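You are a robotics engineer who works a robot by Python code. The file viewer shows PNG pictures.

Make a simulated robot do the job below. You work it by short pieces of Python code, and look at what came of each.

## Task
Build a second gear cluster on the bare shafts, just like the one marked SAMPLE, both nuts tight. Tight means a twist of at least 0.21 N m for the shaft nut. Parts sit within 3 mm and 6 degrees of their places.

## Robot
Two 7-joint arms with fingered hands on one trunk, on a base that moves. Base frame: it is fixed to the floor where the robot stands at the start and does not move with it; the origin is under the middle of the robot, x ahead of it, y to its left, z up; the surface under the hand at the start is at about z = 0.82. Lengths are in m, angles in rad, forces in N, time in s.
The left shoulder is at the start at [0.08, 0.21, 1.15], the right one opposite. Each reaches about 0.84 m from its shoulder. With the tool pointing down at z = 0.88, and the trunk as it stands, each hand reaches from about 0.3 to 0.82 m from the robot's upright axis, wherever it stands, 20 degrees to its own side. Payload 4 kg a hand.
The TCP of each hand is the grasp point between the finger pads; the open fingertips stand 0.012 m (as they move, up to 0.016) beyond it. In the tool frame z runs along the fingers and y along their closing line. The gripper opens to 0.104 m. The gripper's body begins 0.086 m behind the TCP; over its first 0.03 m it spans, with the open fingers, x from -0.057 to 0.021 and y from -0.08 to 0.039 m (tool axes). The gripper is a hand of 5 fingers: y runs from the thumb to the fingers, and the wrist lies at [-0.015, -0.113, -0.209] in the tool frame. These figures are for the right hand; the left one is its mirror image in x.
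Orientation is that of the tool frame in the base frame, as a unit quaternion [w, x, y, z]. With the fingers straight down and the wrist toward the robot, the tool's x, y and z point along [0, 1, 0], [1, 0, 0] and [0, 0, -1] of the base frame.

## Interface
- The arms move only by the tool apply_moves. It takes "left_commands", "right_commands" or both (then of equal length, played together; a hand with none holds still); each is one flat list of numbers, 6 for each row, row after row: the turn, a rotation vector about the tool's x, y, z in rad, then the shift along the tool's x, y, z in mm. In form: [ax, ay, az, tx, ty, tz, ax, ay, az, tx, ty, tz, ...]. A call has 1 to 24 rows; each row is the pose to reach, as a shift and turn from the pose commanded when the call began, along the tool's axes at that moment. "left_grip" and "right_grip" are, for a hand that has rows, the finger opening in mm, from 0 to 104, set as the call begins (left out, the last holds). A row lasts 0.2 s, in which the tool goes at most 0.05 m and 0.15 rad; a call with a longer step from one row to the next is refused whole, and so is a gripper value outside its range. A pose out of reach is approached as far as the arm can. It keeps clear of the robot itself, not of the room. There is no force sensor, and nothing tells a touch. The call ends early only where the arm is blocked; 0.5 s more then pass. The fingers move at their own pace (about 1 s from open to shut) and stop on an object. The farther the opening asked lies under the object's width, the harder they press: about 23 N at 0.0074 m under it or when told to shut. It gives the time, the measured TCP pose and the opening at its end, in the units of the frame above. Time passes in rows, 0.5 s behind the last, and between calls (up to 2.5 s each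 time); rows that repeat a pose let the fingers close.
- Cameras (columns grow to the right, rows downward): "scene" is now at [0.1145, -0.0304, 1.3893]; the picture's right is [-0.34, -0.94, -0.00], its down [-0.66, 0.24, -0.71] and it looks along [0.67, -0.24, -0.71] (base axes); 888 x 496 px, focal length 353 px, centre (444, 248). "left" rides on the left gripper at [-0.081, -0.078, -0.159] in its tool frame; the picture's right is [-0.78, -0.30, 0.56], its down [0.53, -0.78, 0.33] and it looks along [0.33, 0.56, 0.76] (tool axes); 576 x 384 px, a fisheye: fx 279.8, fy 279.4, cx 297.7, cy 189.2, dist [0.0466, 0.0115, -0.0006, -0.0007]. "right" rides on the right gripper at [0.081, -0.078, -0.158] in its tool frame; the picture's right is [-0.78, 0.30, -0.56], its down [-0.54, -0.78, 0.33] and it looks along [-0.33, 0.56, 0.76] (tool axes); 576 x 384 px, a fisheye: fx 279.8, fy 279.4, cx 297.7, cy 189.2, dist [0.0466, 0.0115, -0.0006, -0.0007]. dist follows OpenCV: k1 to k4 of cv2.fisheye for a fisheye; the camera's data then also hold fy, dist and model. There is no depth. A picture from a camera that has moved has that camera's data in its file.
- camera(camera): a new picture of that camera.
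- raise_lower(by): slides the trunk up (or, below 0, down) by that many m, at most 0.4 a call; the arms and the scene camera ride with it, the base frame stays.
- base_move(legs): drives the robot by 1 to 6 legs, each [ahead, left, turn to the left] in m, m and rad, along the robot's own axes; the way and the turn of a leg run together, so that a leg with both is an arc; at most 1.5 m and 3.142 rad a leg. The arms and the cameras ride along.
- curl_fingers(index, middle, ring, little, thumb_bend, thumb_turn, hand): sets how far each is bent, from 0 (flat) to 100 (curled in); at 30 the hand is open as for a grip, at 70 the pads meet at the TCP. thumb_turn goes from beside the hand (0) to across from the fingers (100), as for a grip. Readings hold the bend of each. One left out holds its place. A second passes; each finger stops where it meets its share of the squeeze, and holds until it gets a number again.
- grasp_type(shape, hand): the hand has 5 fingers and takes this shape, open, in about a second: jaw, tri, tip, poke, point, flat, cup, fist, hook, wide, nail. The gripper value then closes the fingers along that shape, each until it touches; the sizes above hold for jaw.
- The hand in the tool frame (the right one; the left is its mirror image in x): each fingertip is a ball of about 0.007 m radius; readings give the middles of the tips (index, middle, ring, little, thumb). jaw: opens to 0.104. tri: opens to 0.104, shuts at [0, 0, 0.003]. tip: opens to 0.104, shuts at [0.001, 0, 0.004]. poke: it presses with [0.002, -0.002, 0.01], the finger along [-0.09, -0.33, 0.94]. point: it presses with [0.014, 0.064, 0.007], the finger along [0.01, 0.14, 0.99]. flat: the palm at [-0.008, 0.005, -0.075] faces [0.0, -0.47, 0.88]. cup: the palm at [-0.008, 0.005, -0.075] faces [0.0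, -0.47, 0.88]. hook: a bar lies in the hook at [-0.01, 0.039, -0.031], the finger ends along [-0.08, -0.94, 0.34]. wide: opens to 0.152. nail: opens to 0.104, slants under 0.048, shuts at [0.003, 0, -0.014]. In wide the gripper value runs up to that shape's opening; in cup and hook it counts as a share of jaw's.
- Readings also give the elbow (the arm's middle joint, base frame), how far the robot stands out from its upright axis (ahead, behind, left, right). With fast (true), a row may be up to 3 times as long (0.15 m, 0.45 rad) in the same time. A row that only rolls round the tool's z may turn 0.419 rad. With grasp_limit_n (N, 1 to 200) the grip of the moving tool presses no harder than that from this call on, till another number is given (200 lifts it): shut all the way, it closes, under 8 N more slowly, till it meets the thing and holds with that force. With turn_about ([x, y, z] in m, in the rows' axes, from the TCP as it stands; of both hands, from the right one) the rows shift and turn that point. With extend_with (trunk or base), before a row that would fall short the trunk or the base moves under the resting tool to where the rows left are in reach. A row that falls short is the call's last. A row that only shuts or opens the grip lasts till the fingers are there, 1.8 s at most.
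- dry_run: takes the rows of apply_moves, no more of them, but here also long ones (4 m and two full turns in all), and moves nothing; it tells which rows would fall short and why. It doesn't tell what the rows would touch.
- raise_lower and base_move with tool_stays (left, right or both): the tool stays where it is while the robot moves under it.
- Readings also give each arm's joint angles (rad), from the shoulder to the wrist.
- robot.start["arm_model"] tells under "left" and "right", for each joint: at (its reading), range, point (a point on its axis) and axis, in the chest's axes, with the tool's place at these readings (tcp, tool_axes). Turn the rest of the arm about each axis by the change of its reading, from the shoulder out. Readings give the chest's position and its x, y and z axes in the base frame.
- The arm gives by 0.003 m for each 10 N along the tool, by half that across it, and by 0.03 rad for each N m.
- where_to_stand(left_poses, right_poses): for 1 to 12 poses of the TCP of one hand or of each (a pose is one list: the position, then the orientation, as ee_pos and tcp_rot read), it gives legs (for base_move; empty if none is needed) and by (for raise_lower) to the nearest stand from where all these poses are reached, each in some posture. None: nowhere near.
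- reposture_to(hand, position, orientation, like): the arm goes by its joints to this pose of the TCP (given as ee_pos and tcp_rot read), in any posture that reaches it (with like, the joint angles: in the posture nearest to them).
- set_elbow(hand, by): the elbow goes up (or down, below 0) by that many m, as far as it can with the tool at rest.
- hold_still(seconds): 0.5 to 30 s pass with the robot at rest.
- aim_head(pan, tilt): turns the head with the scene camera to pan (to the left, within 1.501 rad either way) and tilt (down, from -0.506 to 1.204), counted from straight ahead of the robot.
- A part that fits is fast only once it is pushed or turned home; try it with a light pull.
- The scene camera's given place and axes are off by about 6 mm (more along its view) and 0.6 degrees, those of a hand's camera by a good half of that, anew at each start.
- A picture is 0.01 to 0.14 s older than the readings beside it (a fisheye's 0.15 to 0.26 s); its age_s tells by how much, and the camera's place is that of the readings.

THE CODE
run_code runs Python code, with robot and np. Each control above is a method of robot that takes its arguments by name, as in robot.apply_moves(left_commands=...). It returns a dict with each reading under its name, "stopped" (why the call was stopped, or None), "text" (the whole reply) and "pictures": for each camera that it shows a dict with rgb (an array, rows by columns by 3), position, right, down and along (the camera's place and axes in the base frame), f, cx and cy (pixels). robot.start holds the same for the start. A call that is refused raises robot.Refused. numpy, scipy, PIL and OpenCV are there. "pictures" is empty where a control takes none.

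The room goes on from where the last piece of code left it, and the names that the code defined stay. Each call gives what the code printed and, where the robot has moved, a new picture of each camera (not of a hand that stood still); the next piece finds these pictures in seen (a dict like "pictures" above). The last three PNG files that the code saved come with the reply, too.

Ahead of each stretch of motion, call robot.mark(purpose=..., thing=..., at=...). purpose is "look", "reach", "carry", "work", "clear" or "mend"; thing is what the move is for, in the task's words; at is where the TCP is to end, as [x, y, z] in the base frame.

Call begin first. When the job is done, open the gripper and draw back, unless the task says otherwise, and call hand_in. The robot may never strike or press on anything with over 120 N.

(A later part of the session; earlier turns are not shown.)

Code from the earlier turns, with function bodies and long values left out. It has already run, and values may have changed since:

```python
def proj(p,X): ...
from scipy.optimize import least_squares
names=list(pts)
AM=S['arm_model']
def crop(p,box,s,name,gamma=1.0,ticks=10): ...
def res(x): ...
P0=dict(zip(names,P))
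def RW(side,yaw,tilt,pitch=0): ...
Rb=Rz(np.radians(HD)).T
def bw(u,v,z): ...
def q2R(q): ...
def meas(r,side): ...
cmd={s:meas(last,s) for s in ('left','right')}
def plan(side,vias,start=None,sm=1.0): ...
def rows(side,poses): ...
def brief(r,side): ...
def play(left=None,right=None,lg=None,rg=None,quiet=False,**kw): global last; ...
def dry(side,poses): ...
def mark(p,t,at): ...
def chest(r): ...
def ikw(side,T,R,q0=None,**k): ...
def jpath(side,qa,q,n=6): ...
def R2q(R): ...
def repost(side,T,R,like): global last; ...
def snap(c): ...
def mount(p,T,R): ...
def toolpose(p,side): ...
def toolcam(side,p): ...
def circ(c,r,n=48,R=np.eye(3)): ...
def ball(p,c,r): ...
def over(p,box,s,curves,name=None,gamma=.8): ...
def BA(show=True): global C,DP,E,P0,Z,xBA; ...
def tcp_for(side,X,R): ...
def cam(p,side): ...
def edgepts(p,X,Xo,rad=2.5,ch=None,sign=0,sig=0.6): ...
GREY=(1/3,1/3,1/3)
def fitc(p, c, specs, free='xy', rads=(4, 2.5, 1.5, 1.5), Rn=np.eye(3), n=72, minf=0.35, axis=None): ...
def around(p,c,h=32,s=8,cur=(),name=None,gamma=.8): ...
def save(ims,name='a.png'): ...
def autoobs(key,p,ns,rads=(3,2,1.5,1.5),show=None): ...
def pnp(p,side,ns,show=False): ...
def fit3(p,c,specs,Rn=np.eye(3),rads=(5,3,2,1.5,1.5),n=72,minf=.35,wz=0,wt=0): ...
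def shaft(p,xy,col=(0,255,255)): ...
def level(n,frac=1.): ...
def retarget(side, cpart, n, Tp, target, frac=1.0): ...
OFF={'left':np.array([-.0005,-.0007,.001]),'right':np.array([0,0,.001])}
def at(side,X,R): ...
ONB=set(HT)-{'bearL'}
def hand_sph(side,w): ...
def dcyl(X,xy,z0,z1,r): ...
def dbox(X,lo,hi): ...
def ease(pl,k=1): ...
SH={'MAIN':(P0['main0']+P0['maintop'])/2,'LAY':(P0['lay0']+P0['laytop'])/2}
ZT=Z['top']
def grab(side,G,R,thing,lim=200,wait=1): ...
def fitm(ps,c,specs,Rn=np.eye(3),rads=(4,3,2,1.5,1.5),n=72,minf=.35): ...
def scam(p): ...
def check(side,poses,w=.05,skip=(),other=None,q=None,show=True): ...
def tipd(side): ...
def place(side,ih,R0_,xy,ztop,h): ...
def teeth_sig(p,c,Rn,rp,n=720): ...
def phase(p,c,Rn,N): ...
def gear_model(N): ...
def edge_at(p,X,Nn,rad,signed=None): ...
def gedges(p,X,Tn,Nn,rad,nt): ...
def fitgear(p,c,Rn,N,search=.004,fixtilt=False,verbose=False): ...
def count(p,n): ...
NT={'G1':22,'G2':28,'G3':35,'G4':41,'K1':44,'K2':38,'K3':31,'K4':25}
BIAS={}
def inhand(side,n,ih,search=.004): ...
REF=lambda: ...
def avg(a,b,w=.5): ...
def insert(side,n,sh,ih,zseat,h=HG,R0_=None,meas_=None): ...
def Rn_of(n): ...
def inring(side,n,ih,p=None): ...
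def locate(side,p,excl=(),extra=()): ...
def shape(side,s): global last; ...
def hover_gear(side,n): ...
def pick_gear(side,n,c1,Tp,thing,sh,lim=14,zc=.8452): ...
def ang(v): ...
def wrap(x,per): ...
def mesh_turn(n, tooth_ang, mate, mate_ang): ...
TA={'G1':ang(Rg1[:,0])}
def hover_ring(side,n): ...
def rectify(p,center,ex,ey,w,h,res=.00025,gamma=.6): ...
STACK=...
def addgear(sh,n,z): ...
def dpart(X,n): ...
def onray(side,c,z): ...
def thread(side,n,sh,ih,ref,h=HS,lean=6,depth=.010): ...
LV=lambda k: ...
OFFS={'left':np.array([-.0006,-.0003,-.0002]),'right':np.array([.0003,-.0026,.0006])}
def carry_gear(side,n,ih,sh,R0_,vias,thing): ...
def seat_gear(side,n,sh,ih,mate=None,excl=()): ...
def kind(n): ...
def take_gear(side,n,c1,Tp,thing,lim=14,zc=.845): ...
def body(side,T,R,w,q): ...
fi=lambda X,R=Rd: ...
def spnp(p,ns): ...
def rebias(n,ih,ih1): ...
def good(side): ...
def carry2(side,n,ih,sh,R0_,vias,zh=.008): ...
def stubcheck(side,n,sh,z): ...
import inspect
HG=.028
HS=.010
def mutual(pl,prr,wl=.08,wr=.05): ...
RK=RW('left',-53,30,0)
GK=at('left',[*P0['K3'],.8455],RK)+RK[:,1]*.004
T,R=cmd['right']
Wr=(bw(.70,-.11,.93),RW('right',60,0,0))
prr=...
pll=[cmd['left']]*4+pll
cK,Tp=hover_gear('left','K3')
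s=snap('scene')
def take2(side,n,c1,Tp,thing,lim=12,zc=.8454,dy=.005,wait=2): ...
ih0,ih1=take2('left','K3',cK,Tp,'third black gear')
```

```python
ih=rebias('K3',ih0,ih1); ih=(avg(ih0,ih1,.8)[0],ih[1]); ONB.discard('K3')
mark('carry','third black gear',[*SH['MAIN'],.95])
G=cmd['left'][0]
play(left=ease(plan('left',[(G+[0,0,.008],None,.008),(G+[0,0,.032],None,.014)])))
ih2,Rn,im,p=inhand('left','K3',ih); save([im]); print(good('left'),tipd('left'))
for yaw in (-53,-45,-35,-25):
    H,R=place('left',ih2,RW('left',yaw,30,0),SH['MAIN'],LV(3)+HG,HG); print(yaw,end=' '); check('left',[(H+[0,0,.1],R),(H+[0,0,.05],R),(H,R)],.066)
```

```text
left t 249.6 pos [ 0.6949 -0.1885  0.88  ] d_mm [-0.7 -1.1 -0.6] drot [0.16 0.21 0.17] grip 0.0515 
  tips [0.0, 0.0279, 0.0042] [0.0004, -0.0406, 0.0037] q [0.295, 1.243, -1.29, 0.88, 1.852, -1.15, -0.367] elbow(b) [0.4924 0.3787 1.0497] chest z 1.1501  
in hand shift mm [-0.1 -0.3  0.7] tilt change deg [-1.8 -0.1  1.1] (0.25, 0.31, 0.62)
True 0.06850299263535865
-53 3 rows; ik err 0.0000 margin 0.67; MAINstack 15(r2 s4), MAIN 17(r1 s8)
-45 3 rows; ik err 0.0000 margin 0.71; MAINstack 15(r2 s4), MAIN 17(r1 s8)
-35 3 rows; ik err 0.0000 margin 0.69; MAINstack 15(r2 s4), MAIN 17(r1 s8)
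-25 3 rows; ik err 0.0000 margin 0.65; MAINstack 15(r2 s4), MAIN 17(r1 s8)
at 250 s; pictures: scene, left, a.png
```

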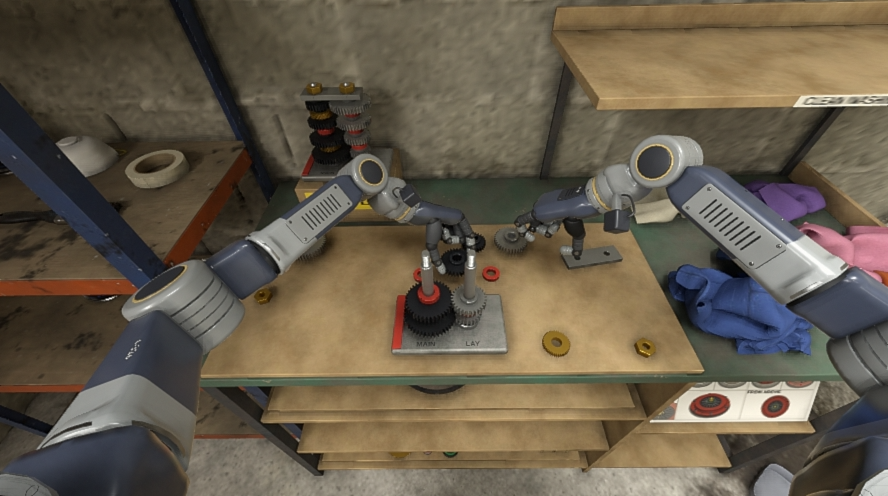

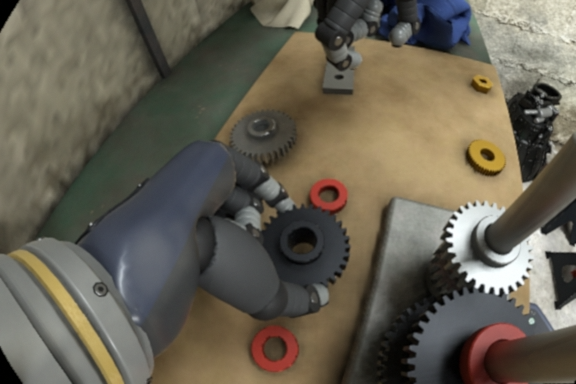

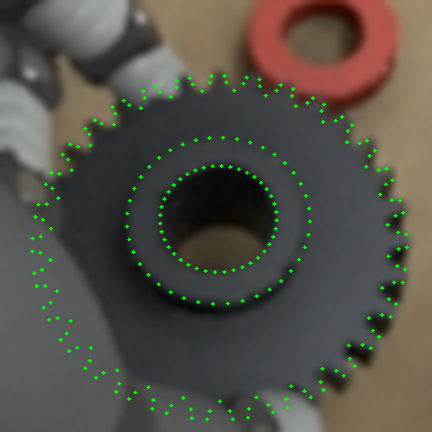

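```python
def carry3(side,n,ih,sh,R0_,vias,zh=.007):
    OFF[side]=OFFS[side].copy(); H,R=place(side,ih,R0_,SH[sh],ZT+HG+zh,HG); G,Rg=cmd[side]
    pl=plan(side,vias(G,Rg,H,R)+[(H+[0,0,.012],R,.026),(H,R,.009)],sm=1.5)
    check(side,pl,2*NT[n]/1000-.006); return ease(pl,2)
ih=avg(ih,ih2,.7)
pl=carry3('left','K3',ih,'MAIN',RW('left',-45,30,0),lambda G,Rg,H,R:[(np.r_[G[:2]+(H-G)[:2]*.25,1.02],Rg,.04),(H+(G-H)*[.4,.4,0]+[0,0,.016],R,.035)])
print(np.round(np.array([Rb@t for t,_ in pl]),3))
play(left=pl)
ih2,Rn,im,p=inhand('left','K3',ih)
pr,(Tp,Rp)=locate('left',p,extra=['laytop'])
e=(Tp+Rp@(ih2[0]-ih2[1]*HG))-np.r_[SH['MAIN'],ZT]; print('bottom off axis',e,good('left'),tipd('left'))
save([im,around(pr,[*P0['laytop'],ZT-.012],25,8,shaft(pr,P0['laytop'])[:2])],'b.png')
```

```text
11 rows; ik err 0.0000 margin 0.67; MAIN 22(r10 s4)
[[0.716 0.052 0.893]
 [0.709 0.055 0.925]
 [0.702 0.058 0.961]
 [0.695 0.061 0.996]
 [0.682 0.066 1.027]
 [0.664 0.075 1.051]
 [0.643 0.084 1.065]
 [0.622 0.093 1.065]
 [0.607 0.1   1.061]
 [0.604 0.101 1.055]
 [0.604 0.101 1.052]
 [0.604 0.101 1.052]
 [0.604 0.101 1.052]]
left t 252.3 pos [ 0.6043 -0.1019  1.0525] d_mm [0.2 0.8 0.9] drot [-0.02  0.04 -0.1 ] grip 0.0501 
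  tips [0.0, 0.0279, 0.0042] [-0.0013, -0.0389, 0.0024] q [0.724, 1.497, -1.216, 1.604, 1.92, -1.213, 0.251] elbow(b) [0.4389 0.4923 1.1179] chest z 1.1475  
in hand shift mm [-0.   0.8  1.2] tilt change deg [-0.5  0.2  0.3] (0.22, 0.3, 0.62)
['laytop', 'brassR'] pnp [-0.0008 -0.0007 -0.0006 -0.0016  0.0015  0.0009] [-0.2 -0.2  0.3  0.7]
off [-1.8 -0.7 -1.3] rot [-0.01  0.2  -0.2 ]
bottom off axis [ 0.0011 -0.0004  0.0071] True 0.06683689101087811
at 252 s; pictures: scene, left, b.png
```

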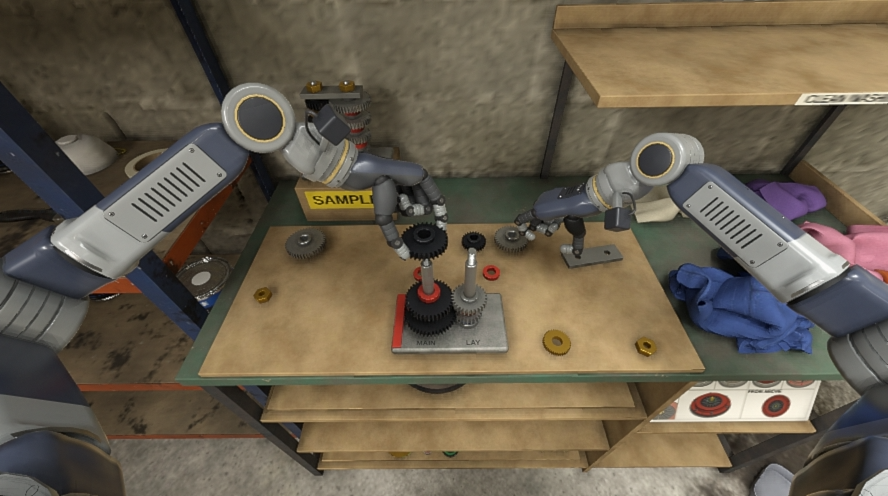

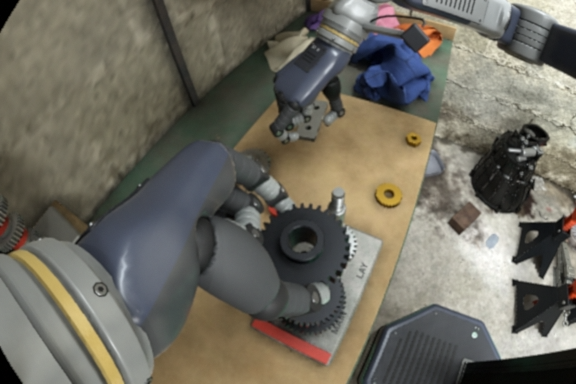

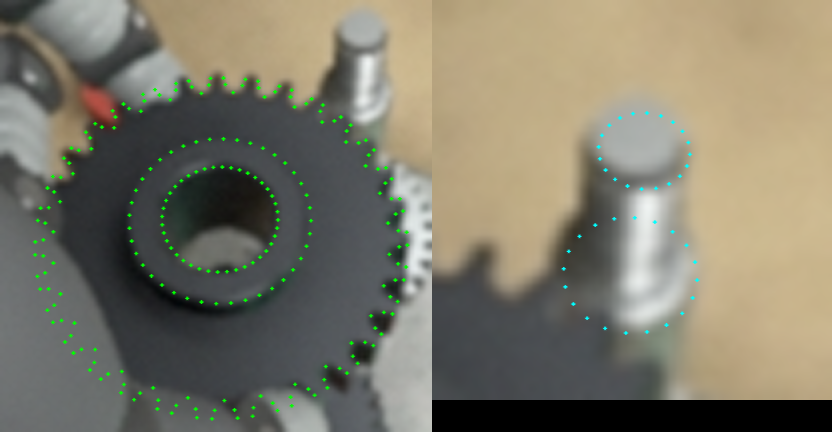

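```python
def gear_down1(side,n,sh,ih,R0_,zb=None):
    zb=ZT-.024 if zb is None else zb
    f=lambda z:place(side,ih,R0_,SH[sh],z+HG,HG)
    T0,R=f(ZT+.001); play(**{side:ease(plan(side,[(T0,R,.008),(f(zb+.004)[0],R,.014),(f(zb)[0],R,.006)]),1)})
def stubcheck2(side,n,sh,ih):
    ih2,Rn,im,p=inhand(side,n,ih); tc=toolcam(side,p); R=cmd[side][1]; T=cmd[side][0]-OFF[side]
    b=BIAS.get(n,(0,0)); c=ih2[0]+b[0]; up=R.T@[0,0,1.]
    ct0=R.T@(np.r_[SH[sh],ZT]-T); ct,rs,e,cur=fitc2(tc,ct0,.0051,Rn_of(up),-1 if n[0]=='K' else 0)
    d=R@(c-ct); print('gear top - stub top',np.round(d*1000,1),'stub vs expected',np.round(R@(ct-ct0)*1000,1),'axis',np.round(np.degrees((R@ih2[1])[:2]),1),round(e,2))
    around(tc,c,22,12,[(tc,circ(c,r_,40,Rn)) for r_ in (.0095,.0149)]+cur,'a.png',gamma=.45); return d,ih2,Rn
def fitc2(p,c,r,Rn,sg):
    c=np.array(c,float)
    for rad in (4,2.5,1.5,1.5):
        X=circ(c,r,48,Rn); e,nn,w=edgepts(p,X,circ(c,r+.001,48,Rn),rad,GREY,sg); m=w>max(2,.35*np.percentile(w,75))
        f=lambda x:np.r_[((proj(p,circ(c+Rn@[x[0],x[1],0],r,48,Rn))-e)*nn).sum(1)[m],x*20]
        o=least_squares(f,np.zeros(2),x_scale=1e-3,loss='cauchy',f_scale=.3*rad/1.5); c=c+Rn@[*o.x,0]
    return c,r,float(np.median(np.abs(o.fun))),[(p,circ(c,r,24,Rn),(0,255,255)),(None,e[m],(255,0,255))]
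OFF['left']=np.array([-.0012,-.0005,-.0007]); ih=avg(ih,ih2,.8); R0_=cmd['left'][1]; R0_=level(R0_@ih[1])@R0_
gear_down1('left','K3','MAIN',ih,R0_)
d,ih2,Rn=stubcheck2('left','K3','MAIN',ih)
```

```text
left t 253.4 pos [ 0.6035 -0.1005  1.0209] d_mm [-0.1  1.7 -0. ] drot [ 0.07 -0.19 -0.16] grip 0.0504 
  tips [0.0, 0.0279, 0.0042] [-0.0005, -0.0405, 0.003] q [0.745, 1.417, -1.26, 1.634, 1.866, -1.175, 0.22] elbow(b) [0.4328 0.4942 1.0948] chest z 1.1475  
in hand shift mm [ 0.1 -0.3  0.2] tilt change deg [-0.6 -0.5  0.4] (0.24, 0.32, 0.65)
gear top - stub top [-2.6  1.3  5. ] stub vs expected [ 2.3 -0.8 -0. ] axis [-0.8  0.2] 0.06
at 253 s; pictures: scene, left, a.png
```

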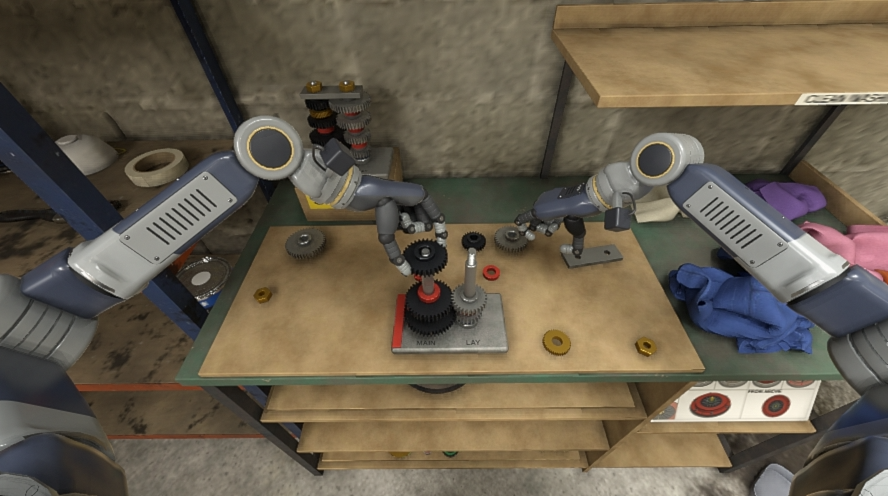

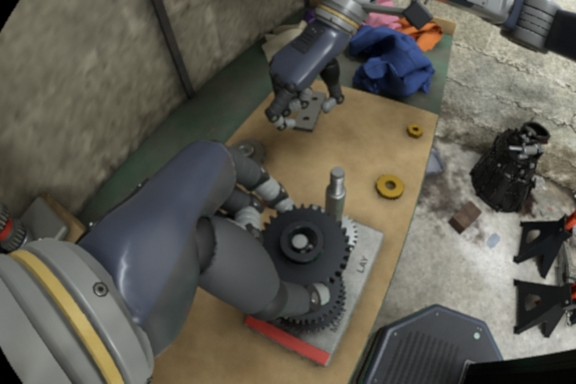

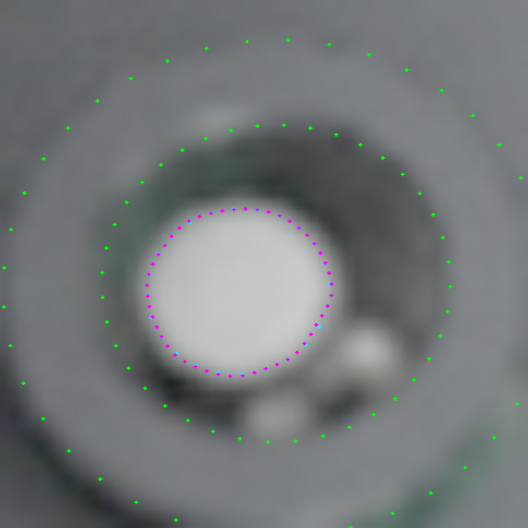

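```python
def gear_down2(side,n,sh,ih,R0_,zseat):
    f=lambda z:place(side,ih,R0_,SH[sh],z+HG,HG); T0=cmd[side][0]
    T1,R=f(ZT-.025); T2=f(ZT-.027-.007)[0]
    r=play(**{side:ease(plan(side,[(np.r_[T1[:2],T0[2]],R,.004),(T2,R,.005)]))})
    d=np.array(r[side+'_ee_pos'])-cmd[side][0]
    ih2,Rn,im,p=inhand(side,n,ih); save([im])
    if d[2]>.0025 or abs((ih2[0]-ih[0])@ih[1])>.003: print('NOT FREE'); return False
    Ts=f(zseat)[0]
    if Ts[2]<T2[2]-.001:
        pl=plan(side,([(Ts+[0,0,.01],R,.024)] if Ts[2]<T2[2]-.02 else [])+[(Ts,R,.007)]); play(**{side:pl})
    return True
OFF['left']=OFF['left']+[.0023,-.0012,0]; ih=avg(ih,ih2,.5); R0_=level(R0_@ih[1])@R0_
ok=gear_down2('left','K3','MAIN',ih,R0_,LV(3)+.0005); print(ok)
```

```text
left t 254.6 pos [ 0.6056 -0.1025  1.0115] d_mm [-0.3  1.   0.5] drot [0.02 0.03 0.04] grip 0.0514 
  tips [-0.0017, 0.028, 0.0037] [-0.0005, -0.0405, 0.003] q [0.74, 1.405, -1.286, 1.614, 1.868, -1.161, 0.199] elbow(b) [0.4326 0.4923 1.0904] chest z 1.1481  
in hand shift mm [ 0.2 -0.3 -0.1] tilt change deg [ 1.  -0.4 -0.6] (0.19, 0.31, 0.59)
left t 255.8 pos [ 0.6068 -0.104   0.9535] d_mm [ 0.9 -0.5  0.4] drot [ 0.12 -0.06 -0.1 ] grip 0.0511 
  tips [-0.0017, 0.028, 0.0037] [-0.0005, -0.0405, 0.003] q [0.763, 1.288, -1.386, 1.616, 1.785, -1.086, 0.124] elbow(b) [0.4178 0.4895 1.0584] chest z 1.1478  
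True
at 256 s; pictures: scene, left, a.png
```

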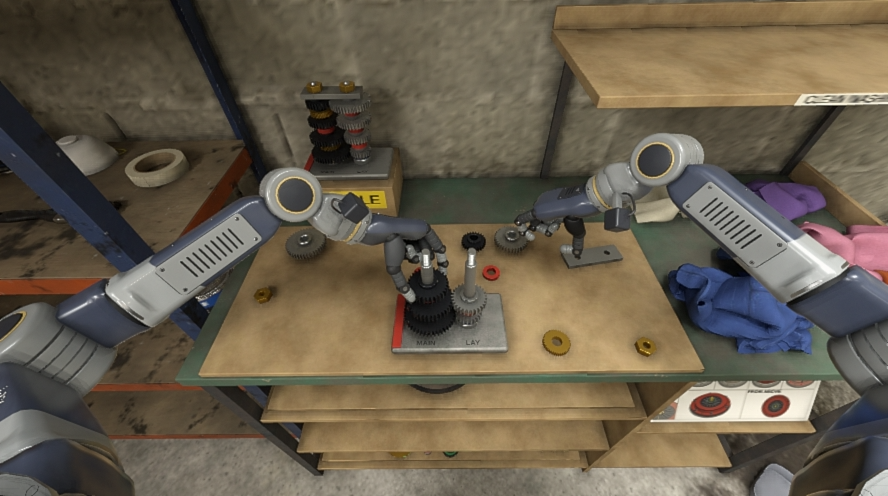

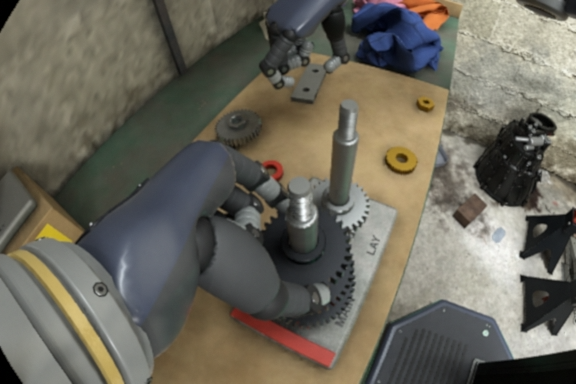

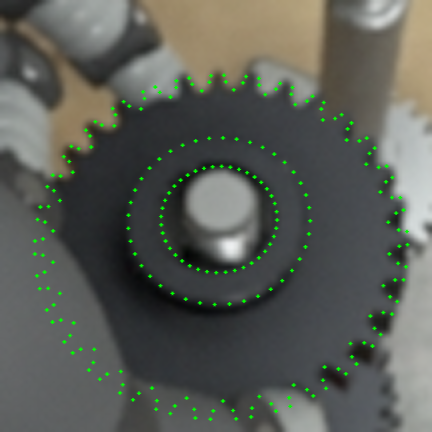

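```python
ih2,Rn,im,p=inhand('left','K3',ih); TA['K3']=ang(cmd['left'][1]@Rn[:,0]); addgear('MAIN','K3',LV(3))
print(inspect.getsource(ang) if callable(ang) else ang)
def ringG(side,xy,R,z=.8235): return np.r_[(np.r_[xy,0]-R@np.array([.0015 if side=='right' else -.0015,-.001,0]))[:2],z]+OFF[side]
OFF['right']=np.array([.0012,-.0022,.001]); OFF['left']=OFFS['left'].copy()
Wl=(bw(.71,.19,.93),RW('left',-65,0,0))
for yaw in (40,50,60,70,80):
    R=RW('right',yaw,0,0); G=ringG('right',P0['red2'],R); print(yaw,end=' '); check('right',[(G,R),(G+[0,0,.03],R)],.046,skip=('red2',),other=Wl)
for yaw in (-50,-60,-70,-80):
    R=RW('left',yaw,0,0); G=ringG('left',P0['red3'],R); print(yaw,end=' '); check('left',[(G,R),(G+[0,0,.03],R)],.046,skip=('red3',))
for yaw in (-10,-25,-40):
    R=RW('left',yaw,0,0); G=ringG('left',SH['LAY'],R,.985); print(yaw,end=' '); check('left',[(G,R),(G+[0,0,.05],R)],.03,other=(bw(.56,-.2,.93),RW('right',30,0,0)))
for yaw in (25,40,55):
    R=RW('right',yaw,0,0); G=ringG('right',SH['LAY'],R,.985); print(yaw,end=' '); check('right',[(G,R),(G+[0,0,.05],R)],.03,other=Wl)
```

```text
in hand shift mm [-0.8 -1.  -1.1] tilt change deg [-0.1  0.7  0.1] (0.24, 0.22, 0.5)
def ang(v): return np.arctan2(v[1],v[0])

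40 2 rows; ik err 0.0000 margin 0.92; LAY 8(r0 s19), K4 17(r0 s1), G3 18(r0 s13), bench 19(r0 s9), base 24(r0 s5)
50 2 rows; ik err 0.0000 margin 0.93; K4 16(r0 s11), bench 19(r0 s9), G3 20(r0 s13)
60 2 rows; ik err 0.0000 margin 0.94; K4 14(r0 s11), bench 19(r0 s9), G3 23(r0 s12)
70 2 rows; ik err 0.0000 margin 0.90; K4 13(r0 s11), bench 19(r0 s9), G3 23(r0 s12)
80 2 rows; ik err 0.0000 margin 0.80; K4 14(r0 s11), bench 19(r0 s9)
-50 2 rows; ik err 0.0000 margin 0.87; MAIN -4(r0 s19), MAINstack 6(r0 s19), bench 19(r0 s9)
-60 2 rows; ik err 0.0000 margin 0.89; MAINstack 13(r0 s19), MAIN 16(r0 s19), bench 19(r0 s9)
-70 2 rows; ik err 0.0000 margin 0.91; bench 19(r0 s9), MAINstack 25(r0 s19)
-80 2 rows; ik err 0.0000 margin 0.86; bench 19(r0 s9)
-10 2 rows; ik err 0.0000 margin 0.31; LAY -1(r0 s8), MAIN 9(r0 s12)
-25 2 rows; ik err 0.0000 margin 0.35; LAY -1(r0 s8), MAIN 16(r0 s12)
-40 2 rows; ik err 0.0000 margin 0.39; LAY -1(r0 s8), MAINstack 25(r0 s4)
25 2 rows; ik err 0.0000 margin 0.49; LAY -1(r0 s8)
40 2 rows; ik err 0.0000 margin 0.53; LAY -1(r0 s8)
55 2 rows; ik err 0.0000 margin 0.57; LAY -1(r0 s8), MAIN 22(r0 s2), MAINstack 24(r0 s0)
at 256 s; pictures: none, as the robot has not moved
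```

```python
T,R=cmd['left']; Wl=(bw(.71,.20,.94),RW('left',-68,0,0))
pll=plan('left',[(T+bw(.012,.012,.02),R,.02),(T+bw(.05,.06,.04),R,.035),(Wl[0],Wl[1],.035)],sm=1.5)
RR=RW('right',55,0,0); GR=ringG('right',P0['red2'],RR)
prr=[cmd['right']]*2+plan('right',[(GR+bw(0,-.02,.06),RR,.035),(GR+[0,0,.036],RR,.022),(GR+[0,0,.024],RR,.008)],sm=1.5)
check('left',pll,.104); check('right',prr,.046,other=Wl); mutual(pll,prr,.104,.046)
mark('clear','third black gear',Wl[0]); shape('left','nail')
mark('reach','red spacer',GR)
play(left=pll,right=ease(prr,2),rg=44)
cR,Tp,im,pr=hover_ring('right','red2'); s=snap('scene'); save([im,crop(s,(380,220,520,360),4,None,gamma=.7)])
```

```text
10 rows; ik err 0.0000 margin 0.71; MAINstack 11(r0 s4), MAIN 23(r0 s8)
9 rows; ik err 0.0000 margin 0.78; red2 4(r8 s4)
mutual min mm 104 at row 6
left t 259.5 pos [ 0.7359 -0.0425  0.9391] d_mm [-0.5  0.8 -0.9] drot [-0.23 -0.01 -0.04] grip 0.1037 
  tips [-0.0003, 0.0581, 0.0021] [0.0004, -0.0602, 0.0021] q [0.703, 1.377, -1.325, 1.314, 1.703, -1.225, -0.661] elbow(b) [0.4383 0.4814 1.0882] chest z 1.1517  
right t 259.5 pos [ 0.6719 -0.2504  0.8468] d_mm [-1.3  2.5 -1.7] drot [ 0.1  -0.05  0.35] grip 0.044 
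  tips [0.0004, 0.029, -0.0138] [0.0015, -0.0302, -0.0152] q [0.644, 1.22, -1.475, 1.354, 1.403, -0.962, -0.333] elbow(b) [ 0.443  -0.3274  1.0497] chest z 1.1517  
['brassR', 'red3'] pnp [ 0.0001 -0.0021 -0.0006  0.0007  0.      0.0001] [ 0.  -0.1]
off [ 2.5 -3.3  0.6] rot [ 0.05 -0.1   0.31]
in hand shift mm [ 0.7 -0.7 -1.5] tilt change deg [ 1.1 -0.7  0. ] 0.1
red2 off map mm [-0.1 -1.1  0. ]
at 259 s; pictures: scene, right, left, a.png
```

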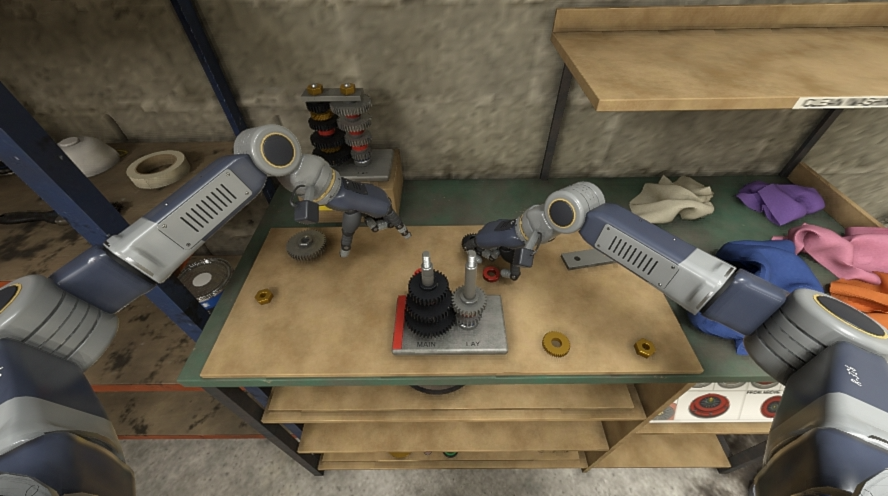

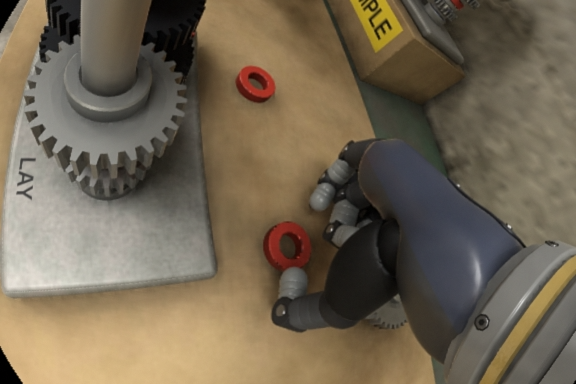

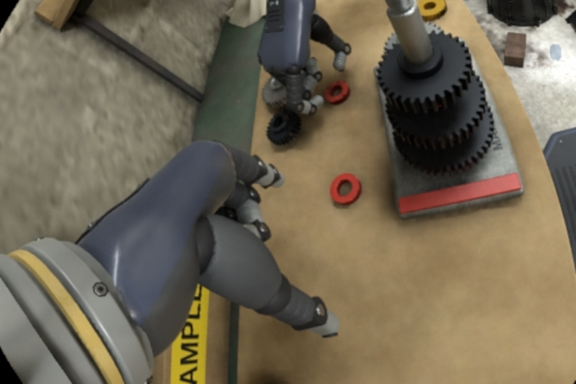

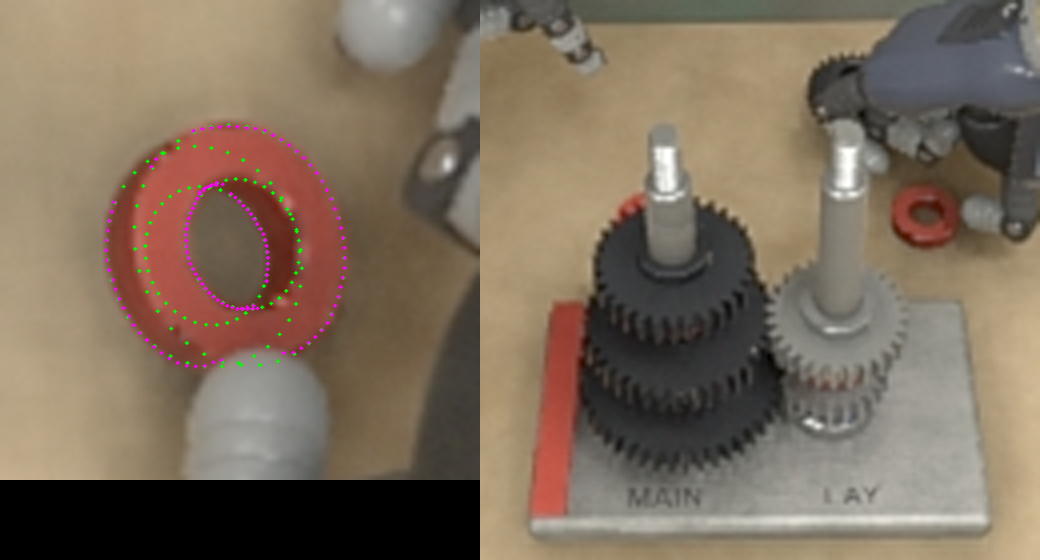

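```python
def take_ring(side,n,c1,Tp,w=.7,thing='red spacer',dest=None):
    off=cmd[side][0]-Tp; OFF[side]=w*off+(1-w)*OFF[side]; R=cmd[side][1]
    G=ringG(side,c1[:2],R); mark('reach',thing,G)
    play(**{side:plan(side,[(G+[0,0,.008],R,.014),(G,R,.006)])})
    r=play(**{side:[cmd[side]]*3,side[0]+'g':0},grasp_limit_n=5); print(tipd(side))
    ih=(np.array([.0012 if side=='right' else -.0012,-.002,-.0155]),np.array([0,0,-1.]))
    ih1,Rn,im,p=inring(side,n,ih); print(ih1)
    if not(.041<tipd(side)<.05 and np.linalg.norm(ih1[0]-ih[0])<.004): save([im]); print('LOOK'); return ih1
    ONB.discard(n); mark('carry',thing,dest)
    play(**{side:ease(plan(side,[(G+[0,0,.032],None,.008)]))}); print(tipd(side))
    ih2,Rn,im2,p=inring(side,n,ih1); save([im,im2]); print(ih2); return ih2
ih2=take_ring('right','red2',cR,Tp,dest=[*SH['LAY'],.985])
```

```text
right t 260.4 pos [ 0.6721 -0.2516  0.8255] d_mm [-1.9  3.2  1.2] drot [ 0.1  -0.05  0.2 ] grip 0.044 
  tips [0.0004, 0.029, -0.0138] [0.0015, -0.0302, -0.0152] q [0.642, 1.173, -1.489, 1.323, 1.384, -0.93, -0.368] elbow(b) [ 0.4397 -0.3211  1.0357] chest z 1.1517  
right t 261.5 pos [ 0.6722 -0.2512  0.8252] d_mm [-1.8  3.6  0.9] drot [ 0.15 -0.21  0.2 ] grip 0.0319 
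  tips [0.0017, 0.0216, -0.014] [0.0012, -0.0245, -0.0155] q [0.642, 1.173, -1.489, 1.321, 1.384, -0.929, -0.368] elbow(b) [ 0.4397 -0.3211  1.0357] chest z 1.1517  
0.04612710699794645
in hand shift mm [-0.2  1.5  1.5] tilt change deg [-0.1  0.3  0. ] 0.12
(array([ 0.001 , -0.0005, -0.014 ]), array([-0.0024,  0.0056, -1.    ]))
right t 263.1 pos [ 0.6727 -0.2522  0.8562] d_mm [-1.3  2.6 -0.1] drot [-0.05 -0.1   0.35] grip 0.0292 
  tips [0.0024, 0.0206, -0.0133] [0.0021, -0.0236, -0.0155] q [0.648, 1.243, -1.468, 1.361, 1.422, -0.976, -0.328] elbow(b) [ 0.4445 -0.327   1.0501] chest z 1.1513  
0.04425573409175358
in hand shift mm [ 0.7  0.1 -0.2] tilt change deg [-0.3  0.8  0. ] 0.1
(array([ 0.0017, -0.0005, -0.0142]), array([-0.0078,  0.0204, -0.9998]))
at 263 s; pictures: scene, right, a.png
```

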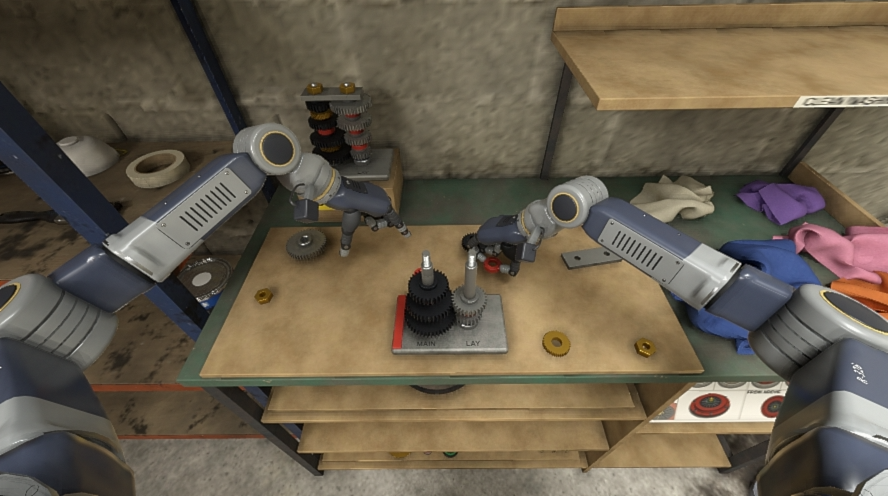

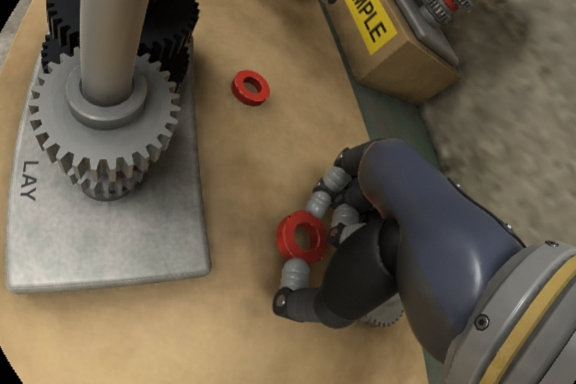

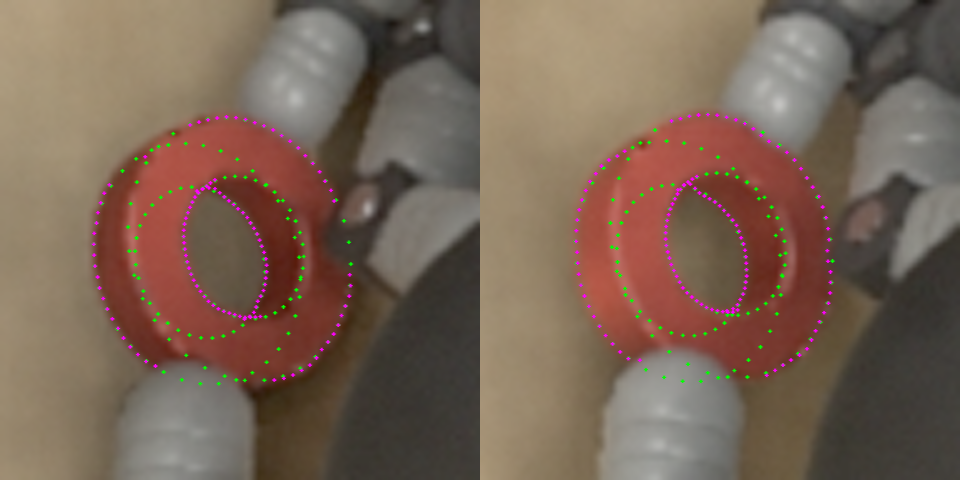

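```python
ref=ih2; ihR=(onray('right',ih2[0],-.0145),avg((ih2[0],np.array([0,0,-1.])),ih2,.5)[1])
OFF['right']=np.array([.0007,-.0026,.0007])
H,Rh=place('right',ihR,RW('right',40,0,0),SH['LAY'],ZT+HS+.007,HS); G,Rg=cmd['right']
pl=plan('right',[(np.r_[G[:2]+(H-G)[:2]*.3,1.0],Rg,.042),(H+(G-H)*[.35,.35,0]+[0,0,.018],Rh,.035),(H+[0,0,.012],Rh,.024),(H,Rh,.009)],sm=1.5)
check('right',pl,.03); play(right=ease(pl,2))
def ring_hover(side,n,sh,ref,z=-.0145,h=HS):
    ih2,Rn,im,p=inring(side,n,ref); print(ih2,tipd(side)); other='laytop' if sh=='MAIN' else 'maintop'
    pr,(Tp,Rp)=locate(side,p,extra=[other])
    c=onray(side,ih2[0],z); e=Tp+Rp@(c-ih2[1]*h)-np.r_[SH[sh],ZT]; print('bottom off axis',e)
    save([im,around(pr,[*SH[sh],ZT],48,5,shaft(pr,SH['MAIN'])[:2]+shaft(pr,SH['LAY'])[:2],gamma=.6),around(pr,[*P0[other],ZT-.012],24,10,shaft(pr,P0[other])[:2])]); return ih2,c,cmd[side][0]-Tp
ih2,c,off=ring_hover('right','red2','LAY',ref)
```

```text
11 rows; ik err 0.0000 margin 0.52; LAY 4(r10 s4)
right t 265.8 pos [ 0.579  -0.1629  1.0302] d_mm [-1.8  2.7  0. ] drot [-0.17  0.18  0.54] grip 0.0291 
  tips [0.0014, 0.0215, -0.0132] [0.0021, -0.0236, -0.0155] q [0.646, 1.663, -1.278, 1.899, 1.389, -1.271, 0.595] elbow(b) [ 0.4577 -0.3369  1.1712] chest z 1.1481  
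in hand shift mm [ 0.9 -0.   0.4] tilt change deg [ 1.3 -2.  -0. ] 0.2
(array([ 0.0026, -0.0005, -0.0139]), array([ 0.0146, -0.0143, -0.9998])) 0.045164034363639395
['maintop', 'brassR', 'red3'] pnp [ 0.0002 -0.0017 -0.0002  0.0001 -0.002   0.0001] [ 0.1 -0.1 -0.3  0.1]
off [ 1.3 -3.5  0. ] rot [-0.17  0.24  0.45]
bottom off axis [-0.0009  0.0018  0.0077]
at 266 s; pictures: scene, right, a.png
```

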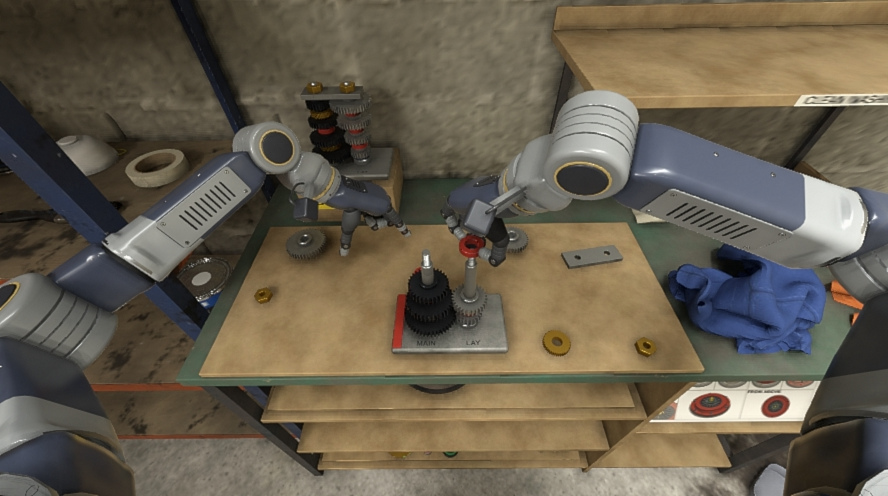

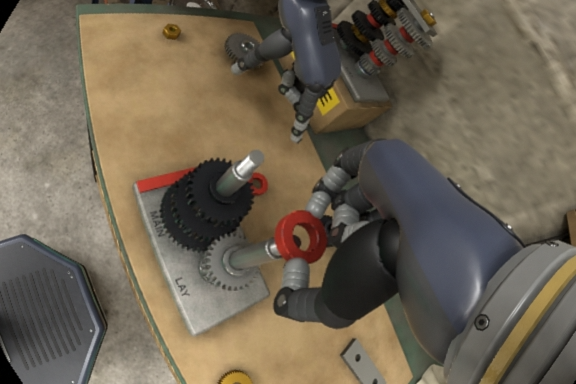

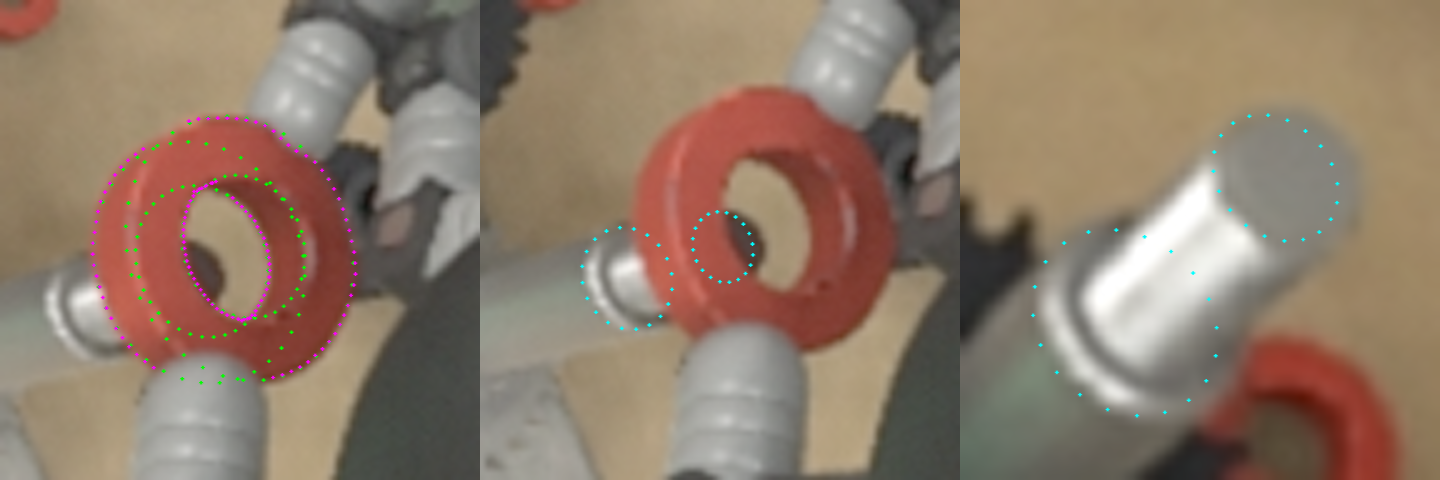

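```python
OFF['right']=np.r_[off[:2],.0004]-cmd['right'][1][:,0]*.0004
ihR=(c,avg(ihR,ih2,.5)[1]); ok=thread('right','red2','LAY',ihR,ih2); print(ok,tipd('right'))
STACK['LAY'].append((LV(2)+HG,LV(3),.017))
for tilt in (20,30):
  for yaw in (0,10,20,30,40,50):
    R=RW('right',yaw,tilt,0); G=at('right',[*P0['G3'],.8455],R)+R[:,1]*.005
    print(tilt,yaw,end=' '); check('right',[(G,R),(G+[0,0,.04],R)],.09,skip=('G3',))
```

```text
at shoulder d [-0.3  1.9 -0.4] [0.0014, 0.0215, -0.0132] [-0.0092, -0.0034, -0.0562] [0.0026, -0.0235, -0.0147]
in hand shift mm [-0.   0.3 -2.1] tilt change deg [-5.7 -1.3  0.2] 0.11
True 0.045040981339220396
20 0 2 rows; ik err 0.0000 margin 0.90; 
20 10 2 rows; ik err 0.0000 margin 0.89; shelf 24(r1 s18)
20 20 2 rows; ik err 0.0000 margin 0.87; shelf 10(r1 s18)
20 30 2 rows; ik err 0.0000 margin 0.71; shelf 1(r1 s18)
20 40 2 rows; ik err 0.0000 margin 0.51; shelf -1(r1 s18)
20 50 2 rows; ik err 0.0000 margin 0.21; shelf -1(r1 s18)
30 0 2 rows; ik err 0.0000 margin 0.96; 
30 10 2 rows; ik err 0.0000 margin 0.92; 
30 20 2 rows; ik err 0.0000 margin 0.74; shelf 21(r1 s18)
30 30 2 rows; ik err 0.0000 margin 0.51; shelf 17(r1 s18)
30 40 2 rows; ik err 0.0000 margin 0.13; shelf 17(r1 s18)
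30 50 2 rows; ik err 0.0246 margin 0.22; shelf 17(r1 s18)
at 267 s; pictures: scene, right, a.png
```

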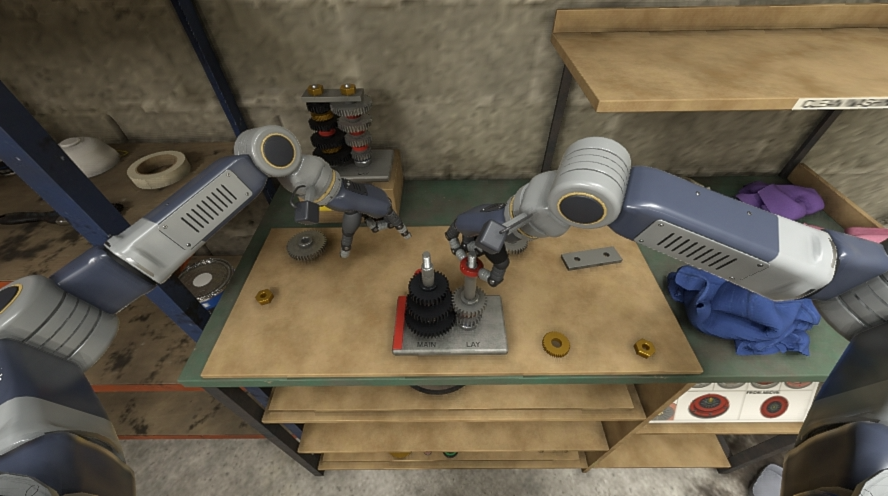

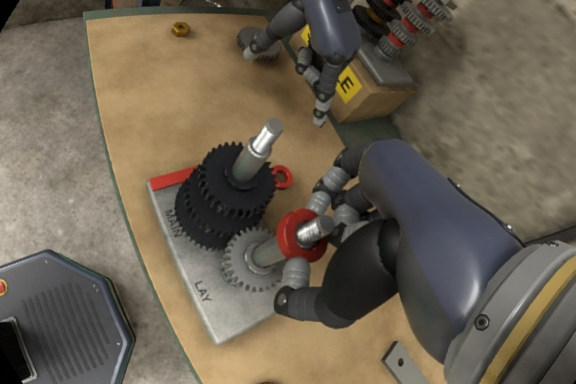

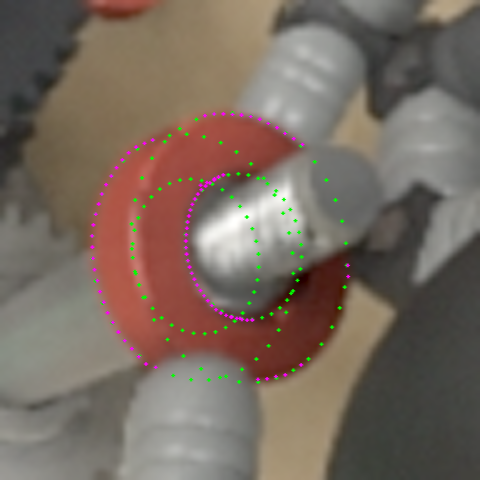

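```python
T,R=cmd['right']; OFF['right']=np.array([.0015,-.0025,.001])
RG=RW('right',12,30,0); GG=at('right',[*P0['G3'],.8455],RG)+RG[:,1]*.005
prr=plan('right',[(T-R[:,0]*.04+[0,0,.004],R,.028),(GG+bw(-.03,0,.085),RG,.04),(GG+[0,0,.046],RG,.026),(GG+[0,0,.034],RG,.008)],sm=1.5)
check('right',prr,.095)
mark('clear','red spacer',T); shape('right','tip')
mark('reach','third steel gear',GG)
play(right=ease(prr,2),rg=92)
cG,Tp=hover_gear('right','G3')
s=snap('scene'); crop(s,(380,220,540,360),5,'b.png',gamma=.7);
```

```text
Traceback (most recent call last):
  File "code139", line 4, in <module>
    check('right',prr,.095)
    ~~~~~^^^^^^^^^^^^^^^^^^
  File "code50", line 10, in check
    Xo,ro=body(o,To,Ro,.06,ikw(o,To,Ro,None,it=12,cen=0.0)[0])
                           ~~~^^^^^^^^^^^^^^^^^^^^^^^^^^^^
  File "code11", line 62, in ikw
    q,e,m=ik(side,Rc.T@(T-c),Rc.T@R,q0,**k); p=fk(side,q,True)[2]@Rc.T+c
          ~~^^^^^^^^^^^^^^^^^^^^^^^^^^^^^^^
  File "code5", line 20, in ik
    q=np.array(q0,float); lo,hi=RG[side].T; mid=(lo+hi)/2; hw=(hi-lo)/2
                                ~~^^^^^^
IndexError: only integers, slices (`:`), ellipsis (`...`), numpy.newaxis (`None`) and integer or boolean arrays are valid indices
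at 267 s; pictures: none, as the robot has not moved
```

```python
print(str(robot.start['arm_model'])[:900])
import types
used=set()
for k,v in list(globals().items()):
    if isinstance(v,types.FunctionType) and v.__module__ in (None,'__main__',globals().get('__name__')):
        def names(c):
            s=set(c.co_names)
            for x in c.co_consts:
                if isinstance(x,types.CodeType): s|=names(x)
            return s
        used|={n for n in names(v.__code__) if n in globals() and not callable(globals()[n])}
print(sorted(used))
```

```text
{'left': {'at': [-0.31643, 1.90346, 1.08402, 1.36624, -1.22574, -1.78442, -0.97616], 'range': [[-1.8675, 1.8675], [-1.15192, 2.16421], [-2.56563, 2.56563], [0.03491, 2.56563], [-2.86234, 2.86234], [-2.00713, 2.00713], [-3.00197, 3.00197]], 'point': [[0.0772, 0.2113, 0.0701], [0.0774, 0.2112, 0.0001], [0.1581, 0.1848, 0.0297], [0.344, 0.1053, 0.0899], [0.3566, 0.1924, 0.1332], [0.4195, 0.3576, 0.235], [0.4618, 0.3576, 0.1792]], 'axis': [[-0.0023, 0.001, 1.0], [-0.3111, -0.9504, 0.0003], [-0.8975, 0.2937, -0.329], [-0.4218, -0.3539, 0.8348], [-0.3083, -0.8098, -0.4992], [0.6597, -0.5601, 0.5011], [-0.6044, 0.0009, 0.7967]], 'slides': [False, False, False, False, False, False, False], 'tcp': [0.5336, 0.3424, 0.0262], 'tool_axes': [[0.0004, 1.0, -0.0008], [1.0, -0.0004, 0.0032], [0.0032, -0.0008, -1.0]]}, 'right': {'at': [1.48161, 1.38003, -0.50056, 1.80746, 1.45229, -2.01219, 0.12165], 'ran
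['AL', 'AM', 'AX', 'BIAS', 'C', 'DOWN', 'DP', 'E', 'GREY', 'HD', 'HG', 'HH', 'HS', 'HT', 'IT', 'Image', 'LOG', 'MT', 'NT', 'OFF', 'OFFS', 'ONB', 'P0', 'PC', 'PT', 'R0', 'RAD', 'RG', 'Rb', 'SH', 'SIDE', 'SP', 'STACK', 'T', 'TA', 'TOBS', 'Z', 'ZB', 'ZS', 'ZT', 'c_', 'cams', 'cl', 'cmd', 'cv2', 'last', 'np', 'pts', 'qn', 'r_', 'robot', 'x']
at 267 s; pictures: none, as the robot has not moved
```

```python
RG3=RG.copy(); RG={s_:np.array(AM[s_]['range']) for s_ in AM if s_ in('left','right')}
check('right',prr,.095)
mark('clear','red spacer',cmd['right'][0]); shape('right','tip')
mark('reach','third steel gear',GG)
play(right=ease(prr,2),rg=92)
cG,Tp=hover_gear('right','G3')
s=snap('scene'); crop(s,(380,220,540,360),5,'b.png',gamma=.7);
```

```text
12 rows; ik err 0.0000 margin 0.68; LAY 13(r0 s8), G3 21(r11 s4), shelf 23(r8 s18)
right t 271.3 pos [ 0.7428 -0.3303  0.8821] d_mm [-1.9  2.6 -0.7] drot [ 0.07  0.06 -0.02] grip 0.0915 
  tips [-0.0002, 0.0532, 0.0046] [0.0002, -0.054, 0.0028] q [0.63, 1.204, -1.278, 1.012, 1.538, -0.908, 0.147] elbow(b) [ 0.4411 -0.3179  1.0381] chest z 1.1507  
['brassR', 'K4', 'red3'] pnp [-0.0026 -0.0009  0.0016  0.0005  0.0002 -0.0012] [-0.2 -0.2  0.2  0.2]
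off [ 0.1 -4.6  2.5] rot [0.14 0.04 0.07]
G3 off map mm [0.3 1.3 0. ] bias [ 0.4  0.  -1.9] [-1.7 -0.9] (0.17, 0.36, 0.77)
at 271 s; pictures: scene, right, a.png, b.png
```

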